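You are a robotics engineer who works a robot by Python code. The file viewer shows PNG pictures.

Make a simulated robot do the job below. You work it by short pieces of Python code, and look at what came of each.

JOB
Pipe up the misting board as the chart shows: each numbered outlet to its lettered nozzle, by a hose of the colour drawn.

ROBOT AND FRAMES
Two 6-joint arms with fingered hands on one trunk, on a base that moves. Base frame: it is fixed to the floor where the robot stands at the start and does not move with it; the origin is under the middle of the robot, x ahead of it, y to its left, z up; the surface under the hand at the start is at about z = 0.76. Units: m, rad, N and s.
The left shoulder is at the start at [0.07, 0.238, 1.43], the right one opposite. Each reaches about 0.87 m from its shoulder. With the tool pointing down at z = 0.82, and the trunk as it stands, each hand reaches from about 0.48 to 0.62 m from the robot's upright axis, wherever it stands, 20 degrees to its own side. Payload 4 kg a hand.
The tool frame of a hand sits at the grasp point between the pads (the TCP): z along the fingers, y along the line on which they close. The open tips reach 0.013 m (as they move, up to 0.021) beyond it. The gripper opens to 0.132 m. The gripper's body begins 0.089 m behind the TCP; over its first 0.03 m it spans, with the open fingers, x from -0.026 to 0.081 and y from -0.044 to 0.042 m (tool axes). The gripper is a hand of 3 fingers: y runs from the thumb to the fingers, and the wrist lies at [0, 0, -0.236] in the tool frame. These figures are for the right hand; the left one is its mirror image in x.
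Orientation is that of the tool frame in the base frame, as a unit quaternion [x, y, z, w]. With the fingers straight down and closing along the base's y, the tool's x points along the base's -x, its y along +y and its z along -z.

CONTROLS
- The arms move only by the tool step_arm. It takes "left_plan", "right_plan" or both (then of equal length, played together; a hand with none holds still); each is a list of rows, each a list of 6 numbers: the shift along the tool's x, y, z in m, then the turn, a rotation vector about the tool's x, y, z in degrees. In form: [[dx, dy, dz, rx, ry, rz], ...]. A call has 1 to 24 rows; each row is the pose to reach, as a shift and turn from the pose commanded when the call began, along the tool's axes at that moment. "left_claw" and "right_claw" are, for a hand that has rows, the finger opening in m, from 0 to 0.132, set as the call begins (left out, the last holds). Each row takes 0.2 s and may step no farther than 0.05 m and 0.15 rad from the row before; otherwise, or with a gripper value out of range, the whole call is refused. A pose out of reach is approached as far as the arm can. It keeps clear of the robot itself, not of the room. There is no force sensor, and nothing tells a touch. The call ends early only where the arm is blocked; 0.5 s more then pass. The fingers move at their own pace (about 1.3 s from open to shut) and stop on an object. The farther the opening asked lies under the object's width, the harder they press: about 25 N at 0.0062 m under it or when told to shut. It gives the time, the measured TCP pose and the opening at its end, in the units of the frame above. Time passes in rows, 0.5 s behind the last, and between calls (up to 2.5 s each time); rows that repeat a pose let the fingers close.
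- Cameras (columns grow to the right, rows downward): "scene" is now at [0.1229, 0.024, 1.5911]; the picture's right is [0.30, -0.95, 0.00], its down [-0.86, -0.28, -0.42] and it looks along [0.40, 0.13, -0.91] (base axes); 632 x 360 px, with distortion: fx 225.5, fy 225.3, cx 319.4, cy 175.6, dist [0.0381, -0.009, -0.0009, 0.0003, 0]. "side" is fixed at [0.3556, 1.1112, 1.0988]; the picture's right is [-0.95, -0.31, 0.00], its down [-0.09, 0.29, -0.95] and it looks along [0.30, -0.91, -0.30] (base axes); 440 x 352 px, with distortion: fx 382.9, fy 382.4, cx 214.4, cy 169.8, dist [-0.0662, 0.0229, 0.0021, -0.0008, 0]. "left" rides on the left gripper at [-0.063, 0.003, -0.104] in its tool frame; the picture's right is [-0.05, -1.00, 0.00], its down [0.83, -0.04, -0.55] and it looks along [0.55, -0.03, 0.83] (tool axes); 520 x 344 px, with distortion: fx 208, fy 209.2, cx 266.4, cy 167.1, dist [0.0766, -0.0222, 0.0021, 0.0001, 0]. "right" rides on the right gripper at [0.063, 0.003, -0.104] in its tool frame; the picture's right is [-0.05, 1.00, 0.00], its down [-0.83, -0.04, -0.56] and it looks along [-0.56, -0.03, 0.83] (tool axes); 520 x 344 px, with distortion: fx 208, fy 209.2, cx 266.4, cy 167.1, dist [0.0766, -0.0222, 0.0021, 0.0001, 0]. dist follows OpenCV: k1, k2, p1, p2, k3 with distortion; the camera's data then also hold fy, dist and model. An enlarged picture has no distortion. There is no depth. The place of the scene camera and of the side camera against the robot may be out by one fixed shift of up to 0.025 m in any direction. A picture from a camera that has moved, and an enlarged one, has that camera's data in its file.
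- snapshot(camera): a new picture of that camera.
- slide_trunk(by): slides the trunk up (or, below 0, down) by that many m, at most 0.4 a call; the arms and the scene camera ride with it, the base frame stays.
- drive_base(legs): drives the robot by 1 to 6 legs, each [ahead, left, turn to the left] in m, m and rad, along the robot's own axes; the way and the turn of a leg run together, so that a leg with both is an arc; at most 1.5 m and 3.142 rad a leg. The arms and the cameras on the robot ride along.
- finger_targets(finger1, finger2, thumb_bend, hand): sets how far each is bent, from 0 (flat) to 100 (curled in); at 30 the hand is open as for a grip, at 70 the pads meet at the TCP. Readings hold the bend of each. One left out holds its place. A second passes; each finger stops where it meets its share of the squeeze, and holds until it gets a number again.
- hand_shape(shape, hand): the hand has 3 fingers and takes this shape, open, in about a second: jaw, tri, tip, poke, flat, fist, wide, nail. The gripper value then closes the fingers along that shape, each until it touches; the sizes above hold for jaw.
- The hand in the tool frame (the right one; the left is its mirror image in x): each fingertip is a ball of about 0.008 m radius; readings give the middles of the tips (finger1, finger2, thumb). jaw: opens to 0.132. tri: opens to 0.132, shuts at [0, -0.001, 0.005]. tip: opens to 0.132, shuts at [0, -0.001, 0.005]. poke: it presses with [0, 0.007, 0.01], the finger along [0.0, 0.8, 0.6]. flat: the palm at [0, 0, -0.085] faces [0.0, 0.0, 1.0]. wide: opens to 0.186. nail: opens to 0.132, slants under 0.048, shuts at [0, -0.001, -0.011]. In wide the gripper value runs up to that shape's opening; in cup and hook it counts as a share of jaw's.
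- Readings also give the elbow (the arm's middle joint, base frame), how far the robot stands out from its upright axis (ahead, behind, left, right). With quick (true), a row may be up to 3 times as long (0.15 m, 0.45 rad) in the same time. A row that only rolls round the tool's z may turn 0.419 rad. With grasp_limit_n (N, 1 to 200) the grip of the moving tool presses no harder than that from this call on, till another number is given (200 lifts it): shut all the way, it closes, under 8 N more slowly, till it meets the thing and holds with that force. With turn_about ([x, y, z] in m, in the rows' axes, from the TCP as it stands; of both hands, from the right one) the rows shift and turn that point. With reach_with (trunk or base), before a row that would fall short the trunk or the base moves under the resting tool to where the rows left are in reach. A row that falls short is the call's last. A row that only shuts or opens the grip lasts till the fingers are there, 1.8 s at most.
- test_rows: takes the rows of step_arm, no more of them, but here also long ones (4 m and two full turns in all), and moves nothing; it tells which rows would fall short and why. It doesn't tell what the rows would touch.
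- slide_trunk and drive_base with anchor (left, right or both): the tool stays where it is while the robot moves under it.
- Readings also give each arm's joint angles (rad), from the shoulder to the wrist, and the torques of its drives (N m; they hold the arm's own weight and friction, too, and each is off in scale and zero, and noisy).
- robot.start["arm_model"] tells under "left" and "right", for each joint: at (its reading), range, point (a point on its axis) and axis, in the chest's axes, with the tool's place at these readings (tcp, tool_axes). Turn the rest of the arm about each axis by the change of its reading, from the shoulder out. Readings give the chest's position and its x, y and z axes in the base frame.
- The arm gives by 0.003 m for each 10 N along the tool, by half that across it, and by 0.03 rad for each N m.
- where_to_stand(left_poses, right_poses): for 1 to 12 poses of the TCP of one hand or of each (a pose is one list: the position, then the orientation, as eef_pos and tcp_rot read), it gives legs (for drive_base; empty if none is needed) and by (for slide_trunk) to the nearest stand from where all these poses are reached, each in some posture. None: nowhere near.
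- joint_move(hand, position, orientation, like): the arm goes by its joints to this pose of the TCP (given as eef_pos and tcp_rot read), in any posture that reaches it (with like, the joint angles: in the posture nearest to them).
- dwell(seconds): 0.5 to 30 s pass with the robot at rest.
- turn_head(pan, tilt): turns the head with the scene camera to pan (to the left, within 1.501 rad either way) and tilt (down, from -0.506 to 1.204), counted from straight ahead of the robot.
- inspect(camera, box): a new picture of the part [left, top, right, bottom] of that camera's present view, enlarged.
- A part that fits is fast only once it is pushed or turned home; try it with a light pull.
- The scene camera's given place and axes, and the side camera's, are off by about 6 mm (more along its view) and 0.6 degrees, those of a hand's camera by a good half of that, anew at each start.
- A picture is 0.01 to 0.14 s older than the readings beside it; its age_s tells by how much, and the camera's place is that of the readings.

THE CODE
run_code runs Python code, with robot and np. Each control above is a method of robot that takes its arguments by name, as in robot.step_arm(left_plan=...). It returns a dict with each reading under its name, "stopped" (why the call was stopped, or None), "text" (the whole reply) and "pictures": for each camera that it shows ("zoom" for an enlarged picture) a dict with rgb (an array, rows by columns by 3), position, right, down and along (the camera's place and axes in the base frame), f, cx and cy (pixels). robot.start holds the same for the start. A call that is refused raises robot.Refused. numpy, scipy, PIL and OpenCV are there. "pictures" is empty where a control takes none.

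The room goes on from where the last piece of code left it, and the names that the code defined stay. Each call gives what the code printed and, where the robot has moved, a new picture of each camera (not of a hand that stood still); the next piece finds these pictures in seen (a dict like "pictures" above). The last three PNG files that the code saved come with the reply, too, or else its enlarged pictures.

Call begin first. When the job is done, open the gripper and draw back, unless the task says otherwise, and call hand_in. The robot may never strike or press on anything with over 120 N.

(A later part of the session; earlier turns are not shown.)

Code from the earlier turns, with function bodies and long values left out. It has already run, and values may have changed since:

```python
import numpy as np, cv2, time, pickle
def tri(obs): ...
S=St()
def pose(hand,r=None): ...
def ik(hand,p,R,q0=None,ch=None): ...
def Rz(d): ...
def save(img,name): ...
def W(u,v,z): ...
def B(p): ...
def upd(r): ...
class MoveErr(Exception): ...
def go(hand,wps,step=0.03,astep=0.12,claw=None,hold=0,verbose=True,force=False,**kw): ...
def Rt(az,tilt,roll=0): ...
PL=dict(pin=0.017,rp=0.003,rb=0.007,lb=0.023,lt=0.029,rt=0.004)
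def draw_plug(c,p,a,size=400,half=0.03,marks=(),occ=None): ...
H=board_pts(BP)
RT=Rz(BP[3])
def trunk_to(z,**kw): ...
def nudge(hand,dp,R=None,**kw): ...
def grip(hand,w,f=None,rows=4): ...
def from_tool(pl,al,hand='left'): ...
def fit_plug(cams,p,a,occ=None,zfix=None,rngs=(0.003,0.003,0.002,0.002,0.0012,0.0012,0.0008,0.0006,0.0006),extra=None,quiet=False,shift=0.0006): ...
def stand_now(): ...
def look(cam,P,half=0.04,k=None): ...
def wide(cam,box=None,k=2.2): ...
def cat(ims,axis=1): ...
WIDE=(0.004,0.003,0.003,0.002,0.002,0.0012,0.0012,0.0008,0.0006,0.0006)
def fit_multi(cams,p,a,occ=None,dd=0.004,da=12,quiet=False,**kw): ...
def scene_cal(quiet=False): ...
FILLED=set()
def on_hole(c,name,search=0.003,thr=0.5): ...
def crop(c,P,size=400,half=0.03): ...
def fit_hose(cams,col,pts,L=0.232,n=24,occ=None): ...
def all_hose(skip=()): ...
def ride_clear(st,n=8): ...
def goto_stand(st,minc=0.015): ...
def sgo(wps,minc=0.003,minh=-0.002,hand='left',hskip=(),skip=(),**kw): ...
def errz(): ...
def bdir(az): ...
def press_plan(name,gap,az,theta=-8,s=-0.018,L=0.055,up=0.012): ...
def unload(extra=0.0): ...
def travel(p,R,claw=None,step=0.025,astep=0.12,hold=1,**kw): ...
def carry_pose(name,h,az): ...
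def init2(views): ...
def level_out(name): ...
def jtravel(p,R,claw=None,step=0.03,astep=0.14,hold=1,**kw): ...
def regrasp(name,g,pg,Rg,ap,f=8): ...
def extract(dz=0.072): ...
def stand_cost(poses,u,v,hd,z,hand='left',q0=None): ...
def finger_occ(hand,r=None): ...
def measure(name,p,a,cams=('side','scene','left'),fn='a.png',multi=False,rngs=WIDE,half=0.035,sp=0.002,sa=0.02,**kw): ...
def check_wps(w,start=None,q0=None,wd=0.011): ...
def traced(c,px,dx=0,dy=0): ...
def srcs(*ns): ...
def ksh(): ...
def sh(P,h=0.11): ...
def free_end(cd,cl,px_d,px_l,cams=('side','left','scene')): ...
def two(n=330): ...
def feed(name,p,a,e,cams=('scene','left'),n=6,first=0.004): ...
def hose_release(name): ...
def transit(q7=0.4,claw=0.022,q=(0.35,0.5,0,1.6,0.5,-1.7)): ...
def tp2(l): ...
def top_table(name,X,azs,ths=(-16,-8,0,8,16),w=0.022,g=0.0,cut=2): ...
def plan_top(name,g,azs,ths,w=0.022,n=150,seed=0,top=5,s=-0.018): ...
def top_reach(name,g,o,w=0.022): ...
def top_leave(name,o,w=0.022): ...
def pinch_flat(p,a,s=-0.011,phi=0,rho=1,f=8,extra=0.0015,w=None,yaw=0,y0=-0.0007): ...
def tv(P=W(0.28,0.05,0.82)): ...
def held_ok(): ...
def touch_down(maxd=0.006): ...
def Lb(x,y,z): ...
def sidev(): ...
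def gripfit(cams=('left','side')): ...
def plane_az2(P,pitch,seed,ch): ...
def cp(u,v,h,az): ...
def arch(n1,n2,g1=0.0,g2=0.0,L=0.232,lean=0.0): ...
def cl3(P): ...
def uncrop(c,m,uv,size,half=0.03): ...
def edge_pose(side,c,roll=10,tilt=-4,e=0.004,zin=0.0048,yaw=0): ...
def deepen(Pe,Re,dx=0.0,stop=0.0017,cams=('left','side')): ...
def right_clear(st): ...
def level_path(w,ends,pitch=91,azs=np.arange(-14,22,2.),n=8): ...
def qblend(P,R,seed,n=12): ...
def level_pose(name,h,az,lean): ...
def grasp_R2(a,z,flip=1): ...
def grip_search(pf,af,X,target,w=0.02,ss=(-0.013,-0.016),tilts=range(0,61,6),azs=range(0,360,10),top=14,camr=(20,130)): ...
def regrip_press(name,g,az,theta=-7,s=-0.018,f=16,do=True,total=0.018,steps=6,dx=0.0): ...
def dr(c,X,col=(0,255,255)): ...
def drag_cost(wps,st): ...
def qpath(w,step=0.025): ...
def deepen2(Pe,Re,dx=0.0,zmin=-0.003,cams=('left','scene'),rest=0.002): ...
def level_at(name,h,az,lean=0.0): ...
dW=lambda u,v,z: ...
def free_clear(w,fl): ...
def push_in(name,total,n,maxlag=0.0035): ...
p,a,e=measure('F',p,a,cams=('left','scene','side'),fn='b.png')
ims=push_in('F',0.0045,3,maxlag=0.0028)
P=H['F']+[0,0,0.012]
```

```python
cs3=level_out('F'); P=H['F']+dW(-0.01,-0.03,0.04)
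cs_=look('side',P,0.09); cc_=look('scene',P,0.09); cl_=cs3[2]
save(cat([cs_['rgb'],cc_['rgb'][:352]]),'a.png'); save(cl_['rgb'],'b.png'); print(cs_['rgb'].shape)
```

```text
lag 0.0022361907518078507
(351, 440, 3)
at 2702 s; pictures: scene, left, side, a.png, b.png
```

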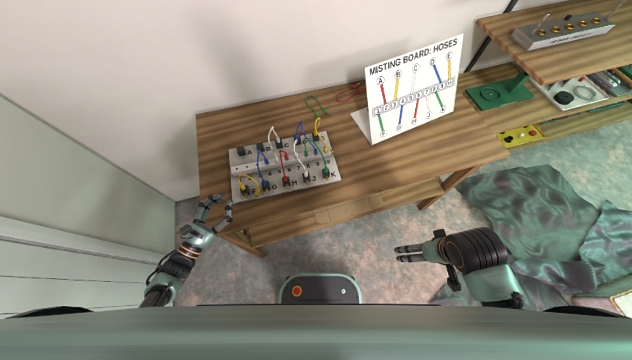

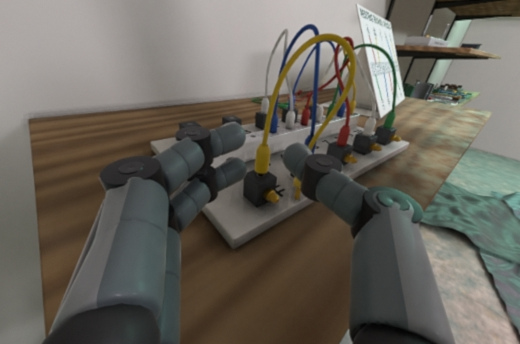

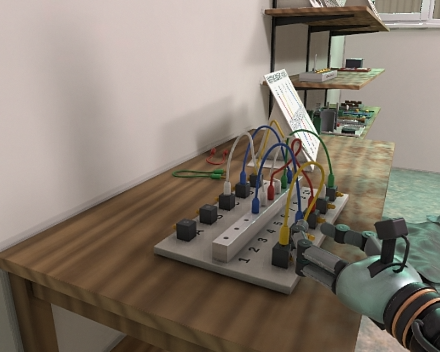

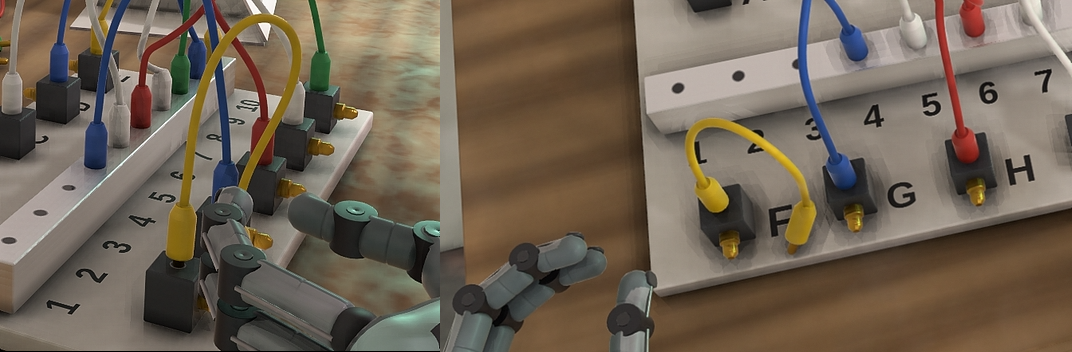

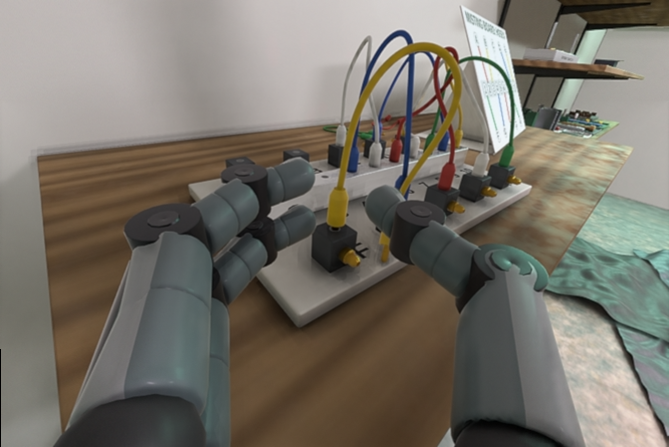

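```python
c1=traced(cs_,[(182,206),(190,140),(205,70),(230,30),(262,18),(290,35),(295,75),(275,130),(248,178)])
c2=traced(cc_,[(702,180),(690,150),(697,127),(720,122),(755,137),(785,160),(803,185),(804,203)],dx=440)
c3=traced(cl_,[(339,189),(348,140),(368,90),(395,57),(425,47),(450,65),(456,100),(438,140),(405,188)])
rear=tri([(cc_,(804-440,203)),(cl_,(397,205))]); print(B(rear[0]),rear[1])
top=tri([(cs_,(262,18)),(cl_,(425,47))]); print(B(top[0]),top[1])
A0=H['F']+[0,0,0.034]
X=fit_hose([c1,c2,c3],'yellow',np.array([A0,A0+dW(0,-0.005,0.05),top[0],top[0]+dW(-0.015,-0.025,-0.04),rear[0]]))
print(np.round(B(X[::4]),3)); save(cat([dr(cs_,X),dr(cc_,X)[:351]]),'a.png')
d=(X[20]-X[0])@RT; print('heading',np.degrees(np.arctan2(d[1],d[0])))
```

```text
[-0.1131  0.1248  0.8185] [0.0014, 0.0014]
[-0.1195  0.1389  0.9306] [0.0011, 0.0011]
[[-0.095  0.176  0.84 ]
 [-0.096  0.174  0.86 ]
 [-0.096  0.17   0.88 ]
 [-0.097  0.163  0.899]
 [-0.102  0.154  0.917]
 [-0.112  0.141  0.929]
 [-0.124  0.126  0.926]
 [-0.133  0.116  0.911]
 [-0.133  0.113  0.891]
 [-0.128  0.115  0.871]
 [-0.121  0.118  0.852]
 [-0.115  0.121  0.833]]
heading -116.24425409956288
at 2702 s; pictures: a.png
```

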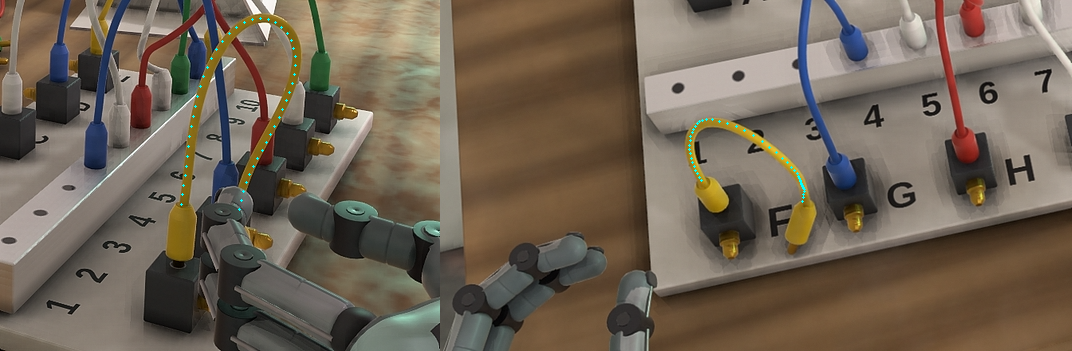

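```python
HOSES['cur']=X; XF=X
top_table('F',X,[45,52,58,65,72],ths=(-12,-8,-4),g=0.006,w=0.028)
pg,Rg,ap=press_plan('F',0.006,58,theta=-8); pB,RB,_=press_plan('B',0.006,-20,theta=-8)
res=[]
for hd in(0,-10):
  for u in(-0.505,-0.53):
    for v in(-0.22,-0.27,-0.32,-0.37):
      for z in(1.30,1.34,1.38):
        s_=(u,v,hd,z); c_,qs=stand_cost([ap[0],(pg,Rg),(pg+[0,0,0.09],Rg),(W(0.0,0.19,0.93),Rt(20,-8)),(pB+[0,0,0.09],RB),(pB,RB)],*s_)
        res.append((round(c_,2),s_,round(right_clear(s_),3),np.round(qs[1],2),np.round(qs[-1],2)))
for r in sorted(res,key=lambda t:t[0])[:10]: print(r)
```

```text
45 [(-12, 14, 14, 46, 0), (-8, 14, 14, 43, 0), (-4, 15, 10, 39, 0)]
52 [(-12, 13, 14, 51, 0), (-8, 14, 14, 49, 0), (-4, 15, 9, 45, 0)]
58 [(-12, 13, 14, 55, 0), (-8, 13, 14, 53, 0), (-4, 14, 8, 49, 0)]
65 [(-12, 13, 14, 59, 0), (-8, 13, 14, 58, 0), (-4, 14, 8, 52, 0)]
72 [(-12, 12, 14, 62, 0), (-8, 13, 14, 59, 0), (-4, 14, 8, 52, 0)]
(np.float64(0.1), (-0.505, -0.27, 0, 1.38), np.float64(0.104), array([ 0.07,  0.61,  0.  ,  1.37,  0.72, -1.57,  2.42]), array([ 0.81,  0.18,  0.  ,  0.47,  0.06, -1.41,  1.02]))
(np.float64(0.25), (-0.505, -0.32, 0, 1.34), np.float64(0.065), array([ 0.09,  0.76,  0.  ,  1.36,  0.86, -1.6 ,  2.39]), array([ 0.79,  0.27,  0.  ,  0.61,  0.11, -1.53,  0.96]))
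(np.float64(0.26), (-0.53, -0.22, -10, 1.38), np.float64(0.133), array([-0.14,  0.77,  0.  ,  1.5 ,  0.9 , -1.45,  2.64]), array([ 0.63,  0.3 ,  0.  ,  0.74,  0.18, -1.52,  1.14]))
(np.float64(0.29), (-0.53, -0.27, -10, 1.38), np.float64(0.133), array([-0.14,  0.86,  0.  ,  1.39,  1.  , -1.39,  2.54]), array([ 0.67,  0.37,  0.  ,  0.63,  0.23, -1.47,  1.05]))
(np.float64(0.38), (-0.505, -0.22, 0, 1.38), np.float64(0.104), array([ 0.05,  0.51,  0.  ,  1.48,  0.63, -1.63,  2.5 ]), array([ 0.75,  0.1 ,  0.  ,  0.59,  0.01, -1.47,  1.1 ]))
(np.float64(0.43), (-0.53, -0.32, -10, 1.38), np.float64(0.133), array([-0.11,  0.91,  0.  ,  1.23,  1.08, -1.35,  2.41]), array([ 0.78,  0.44,  0.  ,  0.4 ,  0.24, -1.36,  0.95]))
(np.float64(0.46), (-0.505, -0.37, 0, 1.3), np.float64(0.028), array([ 0.12,  0.89,  0.  ,  1.3 ,  0.97, -1.62,  2.33]), array([ 0.83,  0.36,  0.  ,  0.63,  0.15, -1.6 ,  0.88]))
(np.float64(0.51), (-0.53, -0.27, 0, 1.34), np.float64(0.076), array([ 0.15,  0.62,  0.  ,  1.4 ,  0.72, -1.68,  2.44]), array([ 0.93,  0.18,  0.  ,  0.38,  0.04, -1.44,  1.02]))
(np.float64(0.74), (-0.505, -0.27, 0, 1.34), np.float64(0.065), array([ 0.05,  0.68,  0.  ,  1.49,  0.79, -1.65,  2.49]), array([ 0.72,  0.2 ,  0.  ,  0.75,  0.08, -1.6 ,  1.03]))
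(np.float64(0.81), (-0.53, -0.32, 0, 1.3), np.float64(0.047), array([ 0.18,  0.76,  0.  ,  1.37,  0.85, -1.7 ,  2.41]), array([ 0.92,  0.27,  0.  ,  0.51,  0.08, -1.56,  0.95]))
at 2702 s; pictures: none, as the robot has not moved
```

```python
st=(-0.51,-0.28,0,1.37)
p0,R0=S.cmd['left']; print(B(p0))
sgo((W(-0.19,0.25,0.96),R0),step=0.025,verbose=True)
jtravel(W(-0.15,0.21,1.02),Rt(-25,35),claw=0.028,hold=0)
print(ride_clear(st))
```

```text
[-0.152   0.2278  0.8643]
left B [-0.1914  0.2502  0.9593] err mm [-1.4  0.2 -0.7] deg [ 0.03  0.03 -0.18] w 0.0224 q [-0.71  0.57  0.    1.61 -0.04  0.84  2.05]
jroute try 0 clear 155.4 hoses 73.4 qc 0.99 [-0.44  0.81  0.    2.42  0.47 -1.21  2.03]
left B [-0.1508  0.2107  1.02  ] err mm [-0.8  0.7  0. ] deg [ 0.07 -0.1   0.05] w 0.0286 q [-0.45  0.82  0.    2.43  0.47 -1.2   2.04]
[np.float64(0.09492123327779702), np.float64(0.070232893308531)]
at 2707 s; pictures: scene, left, side
```

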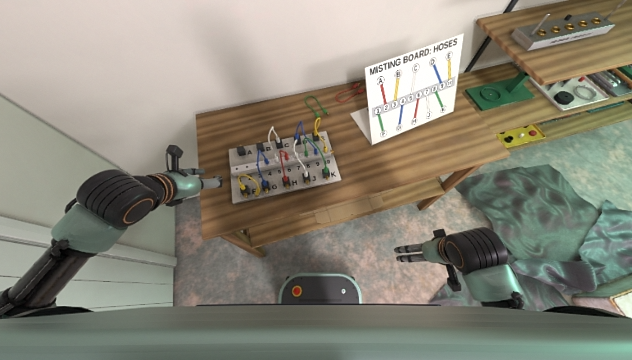

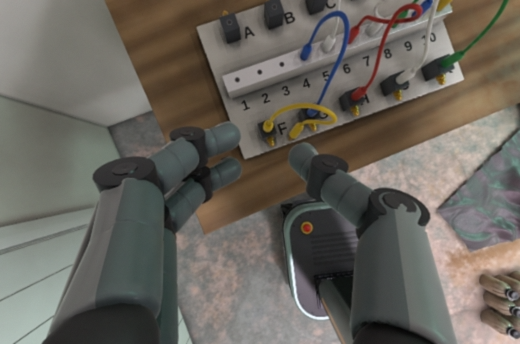

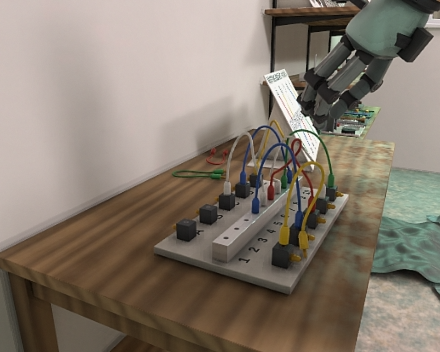

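```python
goto_stand(st); travel(ap[0][0]-[0,0,0.01],Rg); scene_cal(quiet=True)
regrasp('F',0.006,pg,Rg,ap)
```

```text
base B [-0.5123 -0.2839] hd 0.49
chest z 1.374
route try 0 clear 130.2 hoses 23.1 qc 0.00 [ 0.29  0.78  0.    1.37  0.86 -1.81  2.4 ]
left B [-0.0629  0.2205  0.9529] err mm [-1.2 -0.4 -1.7] deg [-0.05  0.24 -0.3 ] w 0.0286 q [ 0.28  0.79  0.    1.38  0.87 -1.81  2.41]
clear 13.5 hoses 9.8 qc 0.0
  off [-0.5 -1.1 -0.6] [(39, 51)]
  off [0.9 0.8 0.2] [(42, 51)]
  off [-0.6 -0.3 -0.9] [(40, 51)]
grip 0.0047 [68.0, 71.0, 68.0] [[-12.1, 10.3, 5.4], [12.4, 7.1, 5.1], [0.2, -10.7, 4.6]]
F gap mm 5.46 axis [ 0.055 -0.005 -0.998] xy [0.  0.4] [(1, 23), (25, 30), (18, 22)]
[-3.3  2.1 21.7] [-0.1631 -0.0538  0.9851]
at 2722 s; pictures: scene, right, left, side, a.png
```

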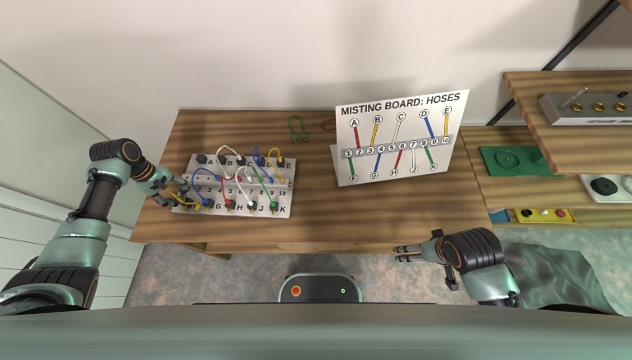

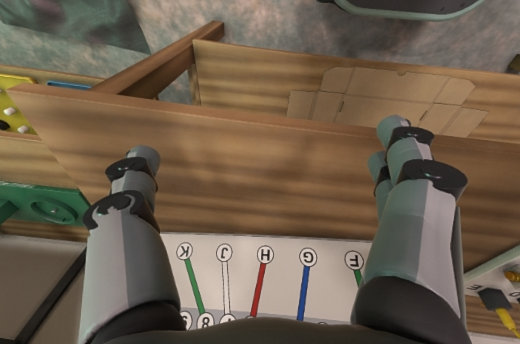

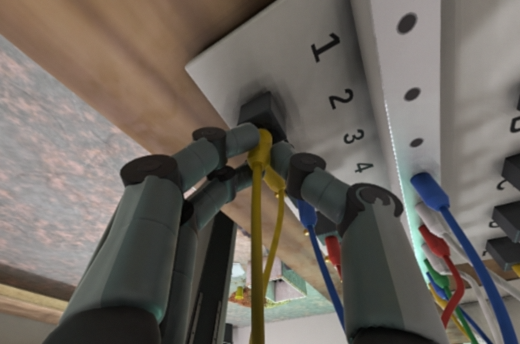

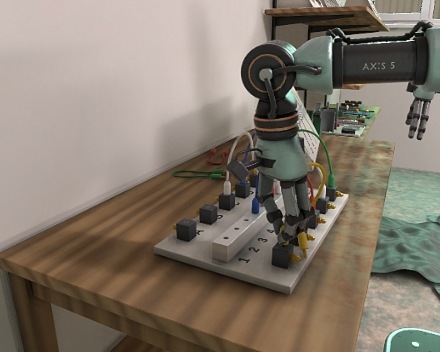

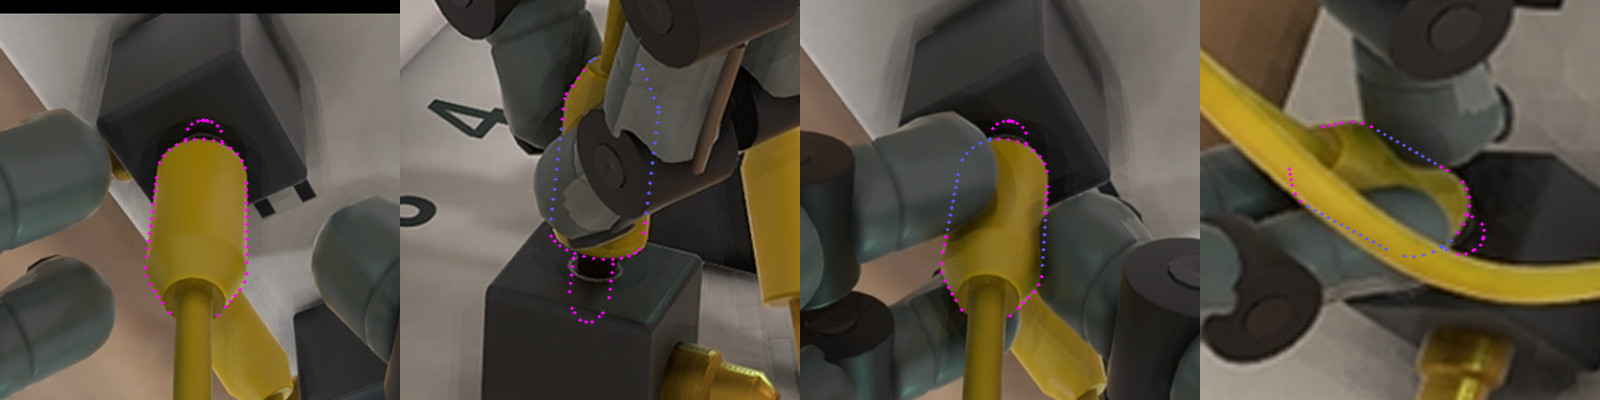

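```python
oth=all_hose(('cur',))
for az in range(-40,60,10):
    P_,R_=carry_pose('B',-0.008,az); q,e,m=ik('left',P_,R_,[0.7,0.2,0,0.6,0.1,-1.4,1.0+az/57],None)
    Ph=P_+H['3']+bdir(az)*0.058-H['B']+[0,0,0.06]
    print(az,'B: clear %.1f hoses %.1f (open %.1f)'%(clearance(P_,R_,0.006)[0]*1000,hose_clear(P_,R_,oth,0.006)*1000,hose_clear(P_,R_,oth,0.022)*1000),np.round(q,2),round(e,4),' over 3: hoses %.1f'%(hose_clear(Ph,R_,oth,0.006)*1000))
print(np.round(B(HOSES['5'][::6]),3))
```

```text
-40 B: clear 11.9 hoses 9.5 (open 8.6) [ 0.77  0.16  0.    0.55 -0.05 -1.4   0.72] 0.0  over 3: hoses -8.5
-30 B: clear 11.9 hoses 6.5 (open 4.8) [ 0.84  0.16  0.    0.43 -0.04 -1.37  0.88] 0.0  over 3: hoses -8.4
-20 B: clear 11.8 hoses 4.6 (open 1.8) [ 0.97  0.17  0.    0.19 -0.04 -1.27  1.04] 0.0007  over 3: hoses 0.2
-10 B: clear 11.7 hoses 4.8 (open 1.7) [ 0.97  0.17  0.    0.19 -0.01 -1.28  1.2 ] 0.0041  over 3: hoses 9.9
0 B: clear 11.6 hoses 9.8 (open 7.3) [ 0.97  0.18  0.    0.19  0.02 -1.29  1.36] 0.0069  over 3: hoses 22.1
10 B: clear 11.5 hoses 17.0 (open 15.4) [ 0.97  0.19  0.    0.19  0.05 -1.29  1.51] 0.0092  over 3: hoses 35.5
20 B: clear 11.5 hoses 25.3 (open 24.4) [ 0.97  0.2   0.    0.19  0.08 -1.3   1.67] 0.0109  over 3: hoses 49.4
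30 B: clear 11.6 hoses 34.0 (open 33.3) [ 0.97  0.21  0.    0.19  0.12 -1.3   1.82] 0.0119  over 3: hoses 63.4
40 B: clear 11.8 hoses 41.9 (open 41.4) [ 0.97  0.22  0.    0.19  0.15 -1.3   1.98] 0.0123  over 3: hoses 68.9
50 B: clear 11.9 hoses 45.6 (open 45.6) [ 0.97  0.23  0.    0.19  0.19 -1.29  2.13] 0.0119  over 3: hoses 70.3
[[ 0.074  0.016  0.834]
 [ 0.068  0.023  0.865]
 [ 0.059  0.028  0.896]
 [ 0.045  0.029  0.925]
 [ 0.019  0.035  0.94 ]
 [ 0.004  0.048  0.918]
 [-0.     0.051  0.888]
 [-0.006  0.046  0.858]]
at 2722 s; pictures: none, as the robot has not moved
```

```python
p,a=extract(0.085); FILLED.discard('F')
P1_,R1_=carry_pose('B',0.10,15); P1_=P1_+H['1']+bdir(15)*0.058-H['B']
pc,Rc=S.cmd['left']
w=[(pc+dW(0.02,0.035,0.012),Rc),(P1_+dW(-0.04,0.02,0),R1_),(P1_,R1_)]; r=check_wps(w,wd=0.006)
for z in(1.34,1.32,1.30):
    s_=stand_now()[:3]+(z,); print(z,[(round(c_,2),np.round(q_[0],2)) for c_,q_ in[stand_cost([x],*s_) for x in((P1_,R1_),carry_pose('B',-0.014,5),carry_pose('B',0.06,15))]],round(right_clear(s_),3))
```

```text
plug B [-0.0945  0.1765  0.8974] axis [ 0.052 -0.02  -0.998] inl [(21, 39), (22, 35), (30, 39)] shift [[-0.8, 0.7], [0.3, -0.5]]
tool p [-2.6  2.9 21.3] a [-0.1529 -0.0573  0.9866] theta 9.4 z at x=0: 4.9
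tips s [-14.7 -18.5 -16.5] r [13.6 12.7 13.8]
clear 101.4 hoses 71.0 qc 0.0 [ 0.84  0.42  0.    0.69  0.2  -1.72  1.46]
1.34 [(0.0, array([ 0.82,  0.44,  0.  ,  0.83,  0.23, -1.84,  1.47])), (np.float64(0.23), array([ 0.89,  0.19,  0.  ,  0.42,  0.05, -1.47,  1.44])), (0.0, array([ 0.81,  0.22,  0.  ,  0.8 ,  0.11, -1.78,  1.62]))] 0.062
1.32 [(np.float64(0.36), array([ 0.83,  0.45,  0.  ,  0.88,  0.23, -1.9 ,  1.48])), (0.0, array([ 0.83,  0.2 ,  0.  ,  0.59,  0.06, -1.58,  1.45])), (0.0, array([ 0.81,  0.23,  0.  ,  0.87,  0.11, -1.84,  1.62]))] 0.044
1.3 [(np.float64(0.78), array([ 0.84,  0.46,  0.  ,  0.92,  0.24, -1.95,  1.48])), (0.0, array([ 0.81,  0.21,  0.  ,  0.7 ,  0.07, -1.67,  1.45])), (np.float64(0.42), array([ 0.81,  0.24,  0.  ,  0.92,  0.12, -1.9 ,  1.63]))] 0.028
at 2727 s; pictures: scene, left, side, 4571_zoom.png, 4572_zoom.png, 4574_zoom.png
```

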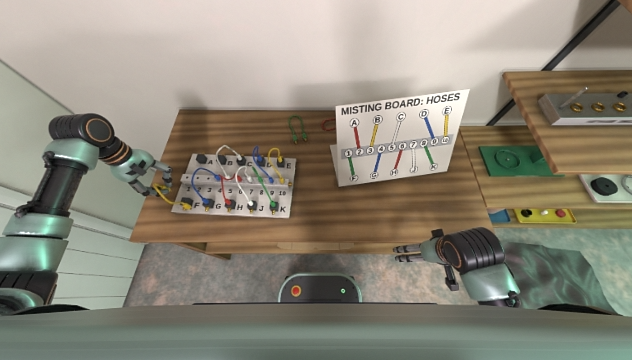

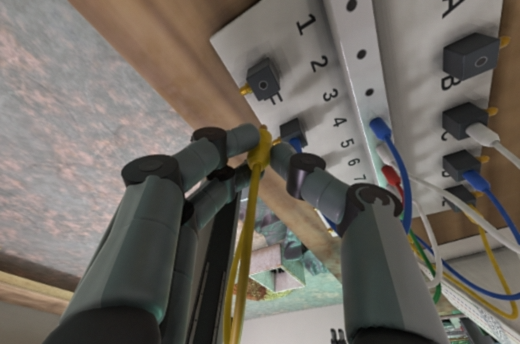

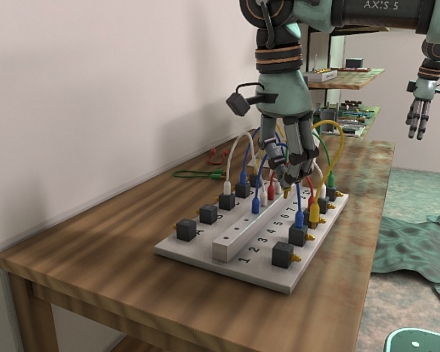

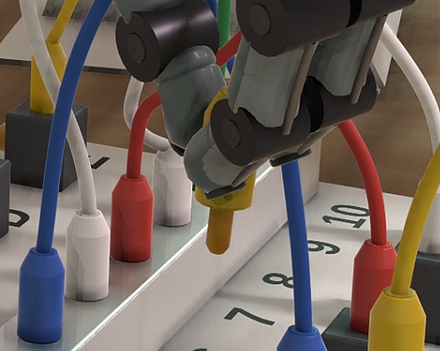

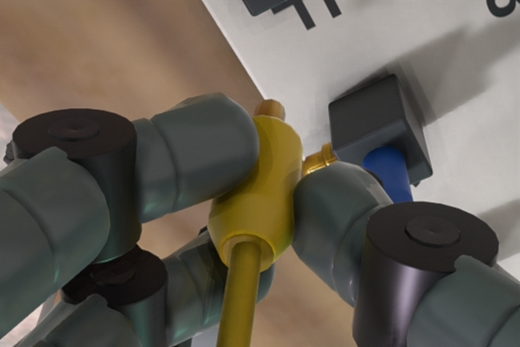

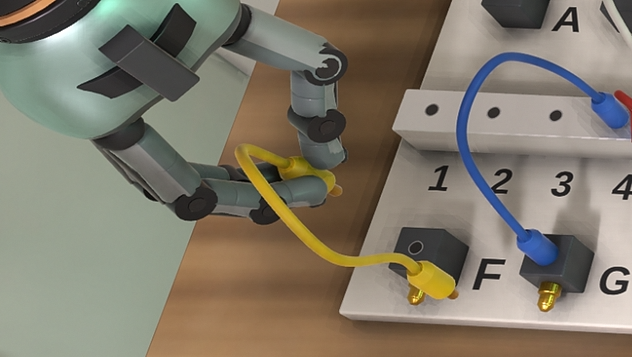

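```python
go('left',w,step=0.015,astep=0.07,hold=2,verbose=False)
trunk_to(1.33,anchor='left'); go('left',(P1_,R1_),step=0.003,hold=10,verbose=True)
P=H['1']+[0,0,0.07]
cs_=look('side',P,0.06); cc_=look('scene',P,0.06); cl_=wide('left',k=1.3)
save(cat([cs_['rgb'],cc_['rgb'][:351]]),'a.png'); save(cl_['rgb'],'b.png')
```

```text
chest z 1.3307
left B [0.052  0.2011 0.9411] err mm [-0.   1.4 -0.3] deg [-0.19 -0.12 -0.16] w 0.0039 q [ 0.82  0.45  0.    0.87  0.24 -1.88  1.48]
at 2735 s; pictures: scene, right, left, side, a.png, b.png
```

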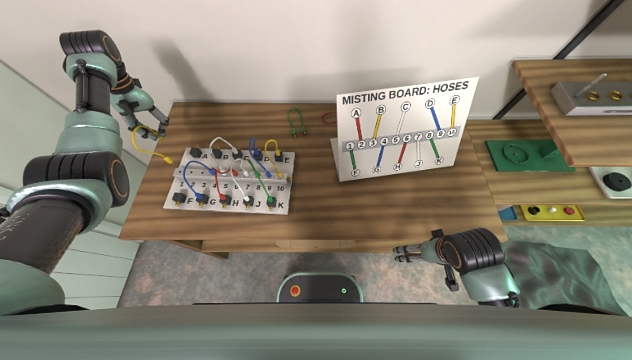

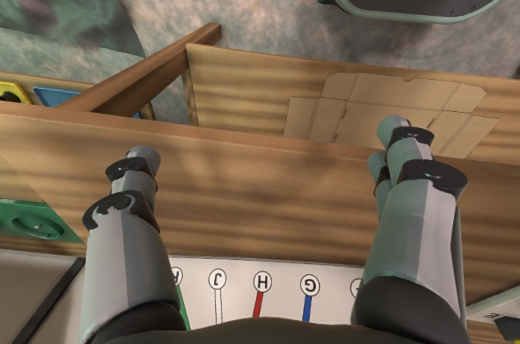

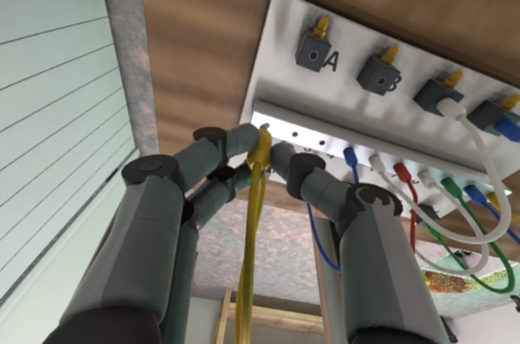

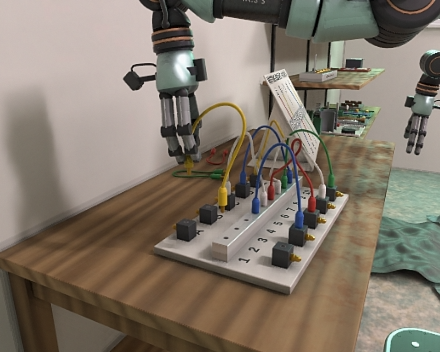

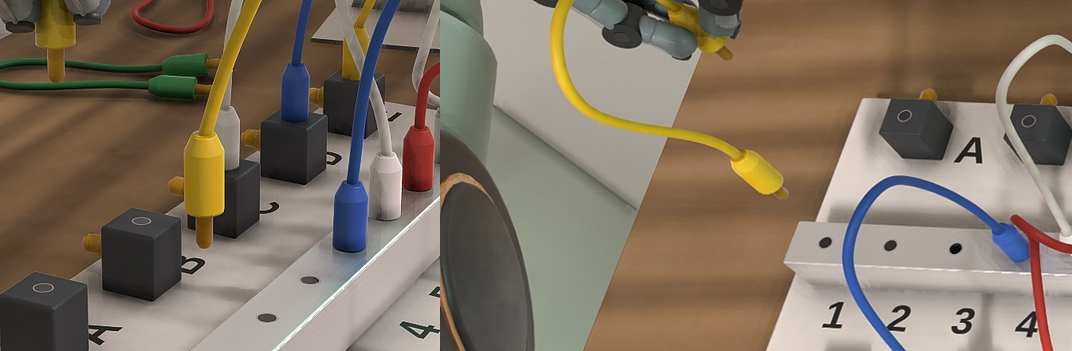

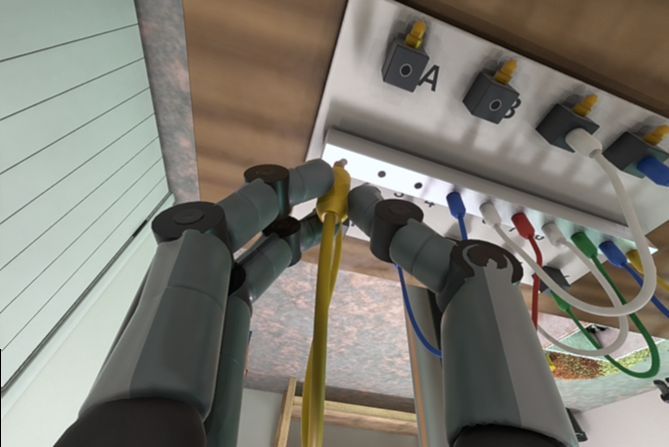

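```python
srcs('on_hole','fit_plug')
scene_cal(quiet=True)
pf,af=init2([(cs_,(205,248),(205,135)),(cc_,(787-440,196),(740-440,155))])
def free_fit(pf,af,name=None,cams=('side','scene'),multi=False,fn='a.png'):
    cs=[]
    for k in cams:
        c=look(k,pf if name is None else (pf+H[name])/2,0.035)
        if name: c,n=on_hole(c,name)
        cs.append(c)
    if multi: pf,af=fit_multi(cs,pf,af,occ=finger_occ('left'),quiet=True,shift=0.0003)
    else: pf,af=fit_plug(cs,pf,af,occ=finger_occ('left'),rngs=WIDE,shift=0.0003,quiet=True)
    ph,ah=from_tool(S.pl,S.al); tip=pf+af*PL['pin']
    print('t',S.r['t'],'free tip',np.round(B(tip),4),'axis',np.round(af@RT,3),'free-held',np.round((pf-ph)@RT*1000,1),S.inl, '' if name is None else np.round((tip-H[name])@RT*1000,1))
    im=cat([draw_plug(c_,pf,af,400,occ=finger_occ('left'),marks=[] if name is None else [H[name]]) for c_ in S.fc])
    if fn: save(im,fn)
    return pf,af
pf,af=free_fit(pf,af,multi=True)
upd(robot.dwell(seconds=0.7)); pf,af=free_fit(pf,af)
upd(robot.dwell(seconds=0.9)); pf,af=free_fit(pf,af)
```

```text
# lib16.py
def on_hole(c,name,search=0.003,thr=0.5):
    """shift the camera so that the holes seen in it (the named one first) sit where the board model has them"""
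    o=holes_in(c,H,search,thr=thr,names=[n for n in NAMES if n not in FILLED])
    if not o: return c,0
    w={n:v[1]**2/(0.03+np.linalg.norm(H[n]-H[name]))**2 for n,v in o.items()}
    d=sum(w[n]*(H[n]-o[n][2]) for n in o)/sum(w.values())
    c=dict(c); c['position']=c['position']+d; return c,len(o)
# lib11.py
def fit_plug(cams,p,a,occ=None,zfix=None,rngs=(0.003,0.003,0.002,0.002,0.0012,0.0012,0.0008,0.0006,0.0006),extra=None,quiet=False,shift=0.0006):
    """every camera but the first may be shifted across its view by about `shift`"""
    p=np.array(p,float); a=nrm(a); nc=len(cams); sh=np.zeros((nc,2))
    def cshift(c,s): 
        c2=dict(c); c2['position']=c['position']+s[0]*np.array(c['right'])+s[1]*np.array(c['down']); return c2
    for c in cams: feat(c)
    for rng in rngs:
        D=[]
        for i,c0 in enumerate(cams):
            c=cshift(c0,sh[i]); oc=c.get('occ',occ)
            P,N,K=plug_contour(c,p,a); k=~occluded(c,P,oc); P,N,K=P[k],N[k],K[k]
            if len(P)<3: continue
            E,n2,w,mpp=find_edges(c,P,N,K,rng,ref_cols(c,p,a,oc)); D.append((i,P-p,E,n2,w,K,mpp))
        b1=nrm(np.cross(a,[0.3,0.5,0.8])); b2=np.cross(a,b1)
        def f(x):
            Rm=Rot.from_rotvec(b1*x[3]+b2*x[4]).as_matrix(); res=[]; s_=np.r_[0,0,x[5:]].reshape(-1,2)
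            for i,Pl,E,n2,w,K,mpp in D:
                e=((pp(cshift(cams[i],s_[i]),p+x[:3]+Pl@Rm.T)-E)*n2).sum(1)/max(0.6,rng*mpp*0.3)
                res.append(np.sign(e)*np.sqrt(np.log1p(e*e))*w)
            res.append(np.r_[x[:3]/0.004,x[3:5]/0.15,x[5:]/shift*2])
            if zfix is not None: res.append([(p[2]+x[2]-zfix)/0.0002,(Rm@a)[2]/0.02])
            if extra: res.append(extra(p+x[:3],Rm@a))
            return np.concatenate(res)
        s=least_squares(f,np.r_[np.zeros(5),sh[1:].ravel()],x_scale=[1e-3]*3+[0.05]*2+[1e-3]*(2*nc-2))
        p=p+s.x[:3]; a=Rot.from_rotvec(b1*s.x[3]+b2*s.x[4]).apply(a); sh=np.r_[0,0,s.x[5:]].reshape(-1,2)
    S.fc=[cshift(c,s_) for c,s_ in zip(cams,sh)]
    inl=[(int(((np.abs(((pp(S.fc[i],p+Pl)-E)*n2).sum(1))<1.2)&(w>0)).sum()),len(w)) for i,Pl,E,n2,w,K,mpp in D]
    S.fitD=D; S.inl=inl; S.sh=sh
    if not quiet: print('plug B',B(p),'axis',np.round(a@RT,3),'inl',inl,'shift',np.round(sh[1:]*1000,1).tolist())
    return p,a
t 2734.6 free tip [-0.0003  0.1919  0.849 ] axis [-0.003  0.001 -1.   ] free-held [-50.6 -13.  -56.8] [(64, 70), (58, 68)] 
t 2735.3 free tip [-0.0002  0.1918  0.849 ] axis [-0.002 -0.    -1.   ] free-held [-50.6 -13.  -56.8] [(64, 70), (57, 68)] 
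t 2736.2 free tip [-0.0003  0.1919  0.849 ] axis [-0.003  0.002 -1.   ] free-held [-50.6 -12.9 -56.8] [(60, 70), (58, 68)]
at 2736 s; pictures: scene, side, a.png
```

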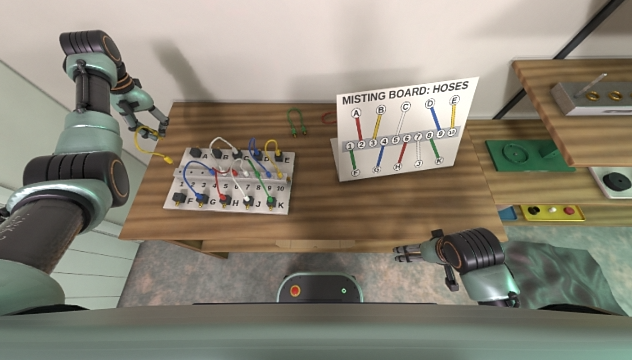

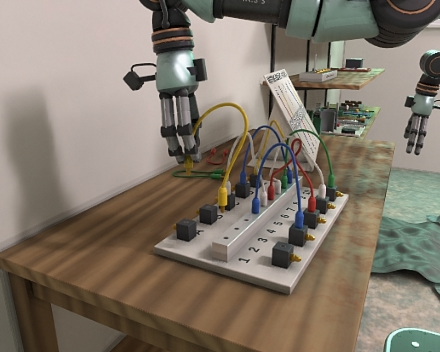

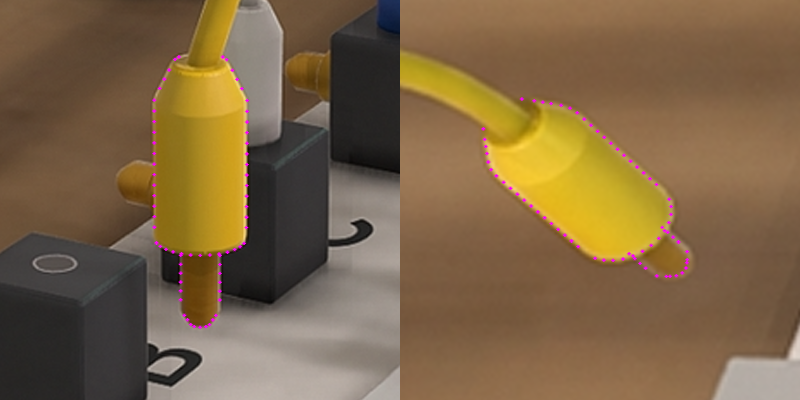

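```python
def free_aim(name,pf,af,h,rot=0,gain=1.0,step=0.006,hold=6,check=True):
    tip=pf+af*PL['pin']; M=Rz(rot); pm,Rm=pose('left'); pc,Rc=S.cmd['left']; tgt=H[name]+[0,0,h]; tgt=tip+(tgt-tip)*[gain,gain,1]
    w=[(pc+(tgt+M@(pm-tip))-pm,M@Rc)]
    if check:
        r=check_wps(w,wd=0.006)
        if r['c']<0.003 or r['hc']<0.0 or r['qc']>=50: raise MoveErr('bad')
    go('left',w,step=step,astep=0.03,hold=hold,verbose=False)
    return tgt-(M@af)*PL['pin'],M@af
pf,af=free_aim('3',pf,af,0.012,rot=-9,hold=10)
pf,af=free_fit(pf,af,'3',multi=True)
```

```text
clear 81.3 hoses 31.6 qc 0.0 [ 0.67  0.3   0.    1.09  0.17 -1.92  1.46]
t 2741.8 free tip [-0.0099  0.1134  0.8148] axis [ 0.002  0.008 -1.   ] free-held [-53.   -5.9 -60. ] [(65, 70), (63, 68)] [-0.1 -1.8  8.7]
at 2742 s; pictures: scene, left, side, a.png
```

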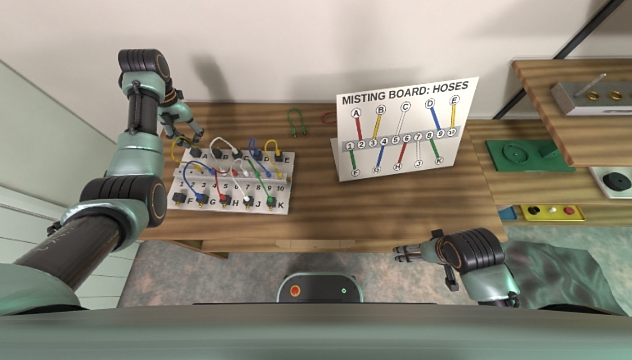

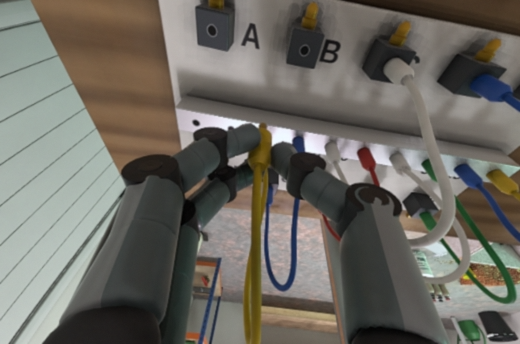

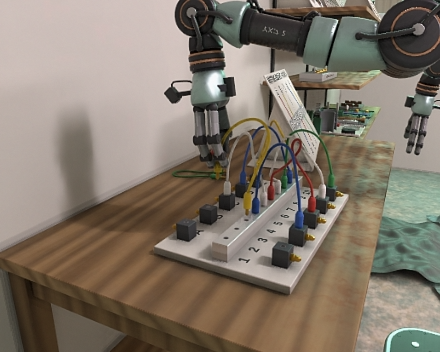

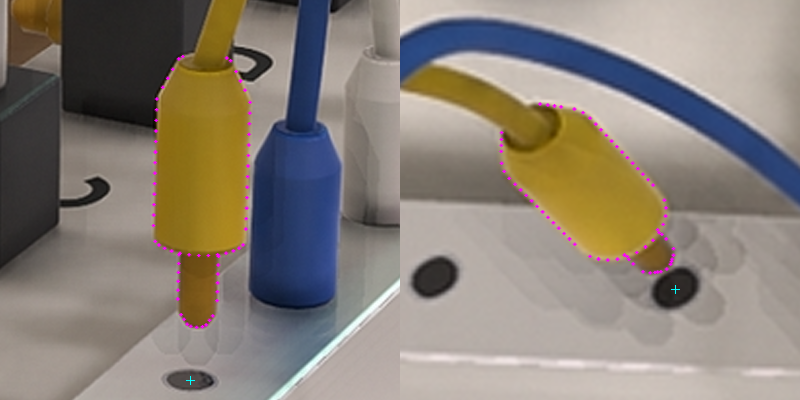

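```python
for i in range(3):
    pf,af=free_aim('3',pf,af,0.003,gain=0.9,step=0.003,hold=6,check=False); pf,af=free_fit(pf,af,'3')
    e=pf+af*PL['pin']-H['3']
    if np.linalg.norm(e[:2])<0.0008: break
```

```text
t 2743.5 free tip [-0.0099  0.1135  0.8149] axis [ 0.001  0.011 -1.   ] free-held [-52.2  -8.1 -53.6] [(67, 70), (65, 68)] [-0.1 -1.8  8.8]
t 2745.4 free tip [-0.0099  0.1135  0.8149] axis [-0.001  0.01  -1.   ] free-held [-53.3  -9.7 -48.9] [(65, 70), (62, 68)] [-0.1 -1.8  8.7]
t 2747.3 free tip [-0.0099  0.1134  0.8149] axis [ 0.     0.009 -1.   ] free-held [-52.6 -10.6 -43.2] [(67, 70), (63, 68)] [-0.1 -1.8  8.8]
at 2747 s; pictures: scene, left, side, a.png
```

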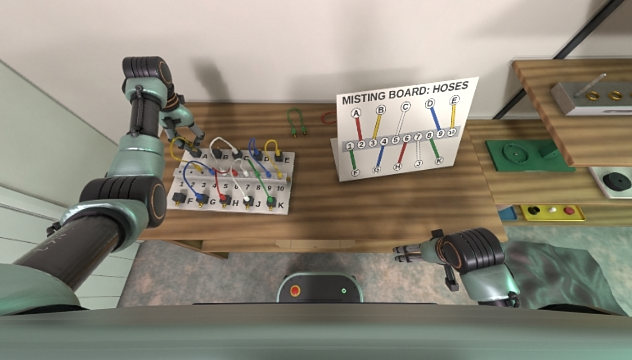

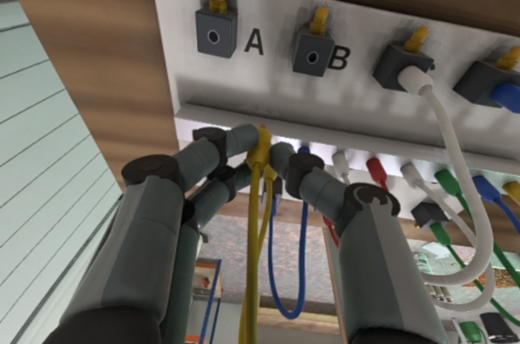

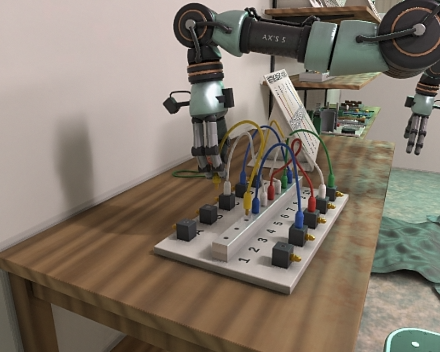

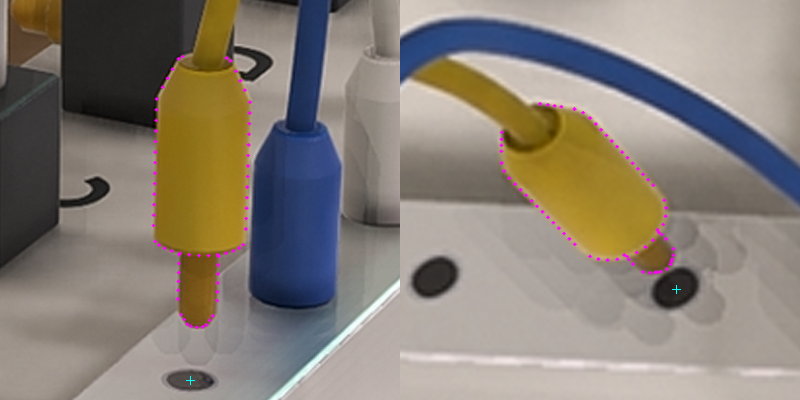

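```python
for d_ in[(0,0.006,0),(0,0.006,0),(0,0,-0.006)]:
    nudge('left',dW(*d_),step=0.003,hold=4,verbose=False); pf,af=free_fit(pf,af,'3')
    e=pf+af*PL['pin']-H['3']
    if abs(e[2]-0.0088)>0.001 or abs((e@RT)[1]+0.0018)>0.001: break
P=H['3']+dW(0.01,0,0.07); save(look('side',P,0.08)['rgb'],'b.png')
```

```text
t 2748.9 free tip [-0.01    0.1134  0.8148] axis [-0.002  0.012 -1.   ] free-held [-53.6 -15.8 -43.2] [(64, 70), (63, 68)] [-0.2 -1.8  8.7]
t 2750.1 free tip [-0.0099  0.1134  0.8148] axis [-0.001  0.011 -1.   ] free-held [-53.1 -22.1 -43.1] [(65, 70), (67, 68)] [-0.2 -1.8  8.7]
t 2751.4 free tip [-0.0099  0.1134  0.8148] axis [ 0.    0.01 -1.  ] free-held [-51.3 -22.7 -36.6] [(63, 70), (66, 68)] [-0.2 -1.8  8.7]
at 2751 s; pictures: scene, left, side, a.png, b.png
```

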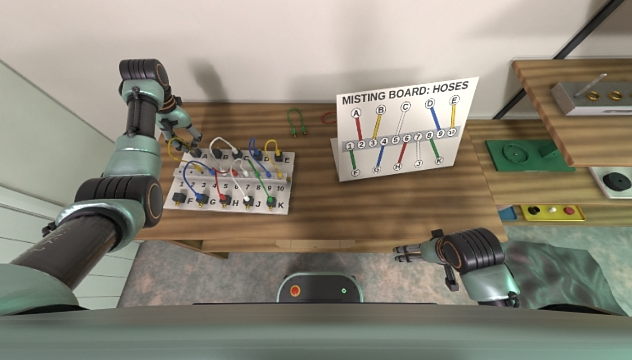

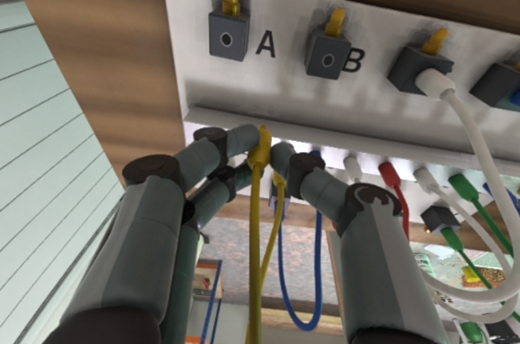

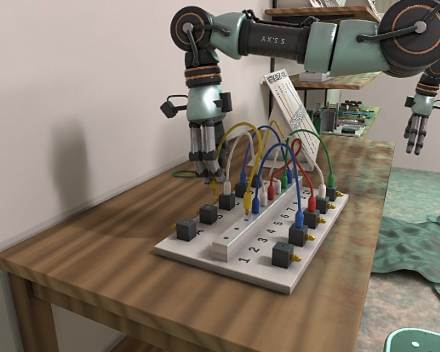

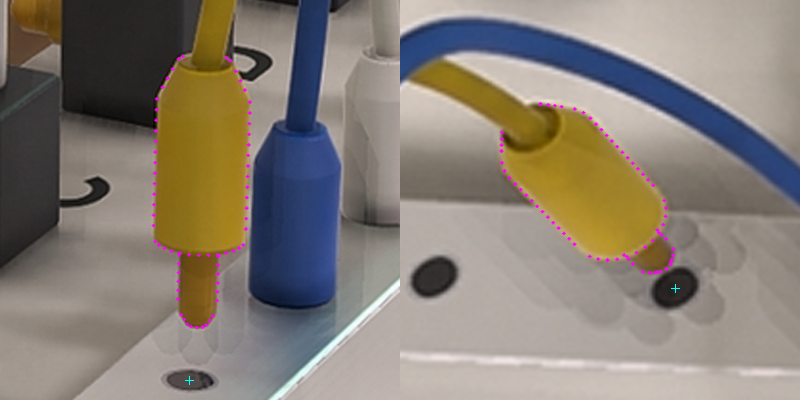

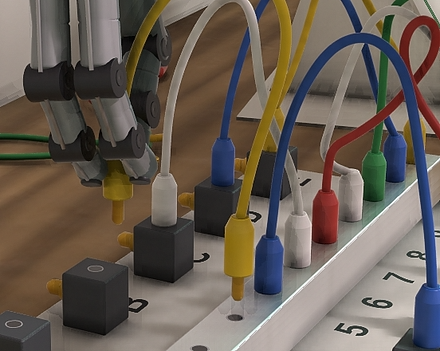

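```python
P1,R1=carry_pose('B',0.03,5); P2,_=carry_pose('B',0.011,5)
w=[(P1+dW(-0.008,0.01,0),R1),(P2,R1)]; r=check_wps(w+[carry_pose('B',-0.014,5)],wd=0.006)
go('left',w,step=0.007,hold=3,verbose=False)
p,a=from_tool(S.pl,S.al); p,a,e=measure('B',p,a,cams=('side','left','scene'))
P=H['3']+dW(0.03,0,0.06); save(look('side',P,0.085)['rgb'],'b.png')
```

```text
clear 5.2 hoses 12.2 qc 0.0 [ 0.87  0.2   0.    0.49  0.05 -1.52  1.44]
tip-hole mm [ 2.16 -0.58 10.51] axis [ 0.01  -0.011] vs hand [ 1.3 -0.8 -1. ] [(29, 43), (25, 40), (33, 34)] [1, 1, 3]
at 2754 s; pictures: scene, left, side, a.png, b.png
```

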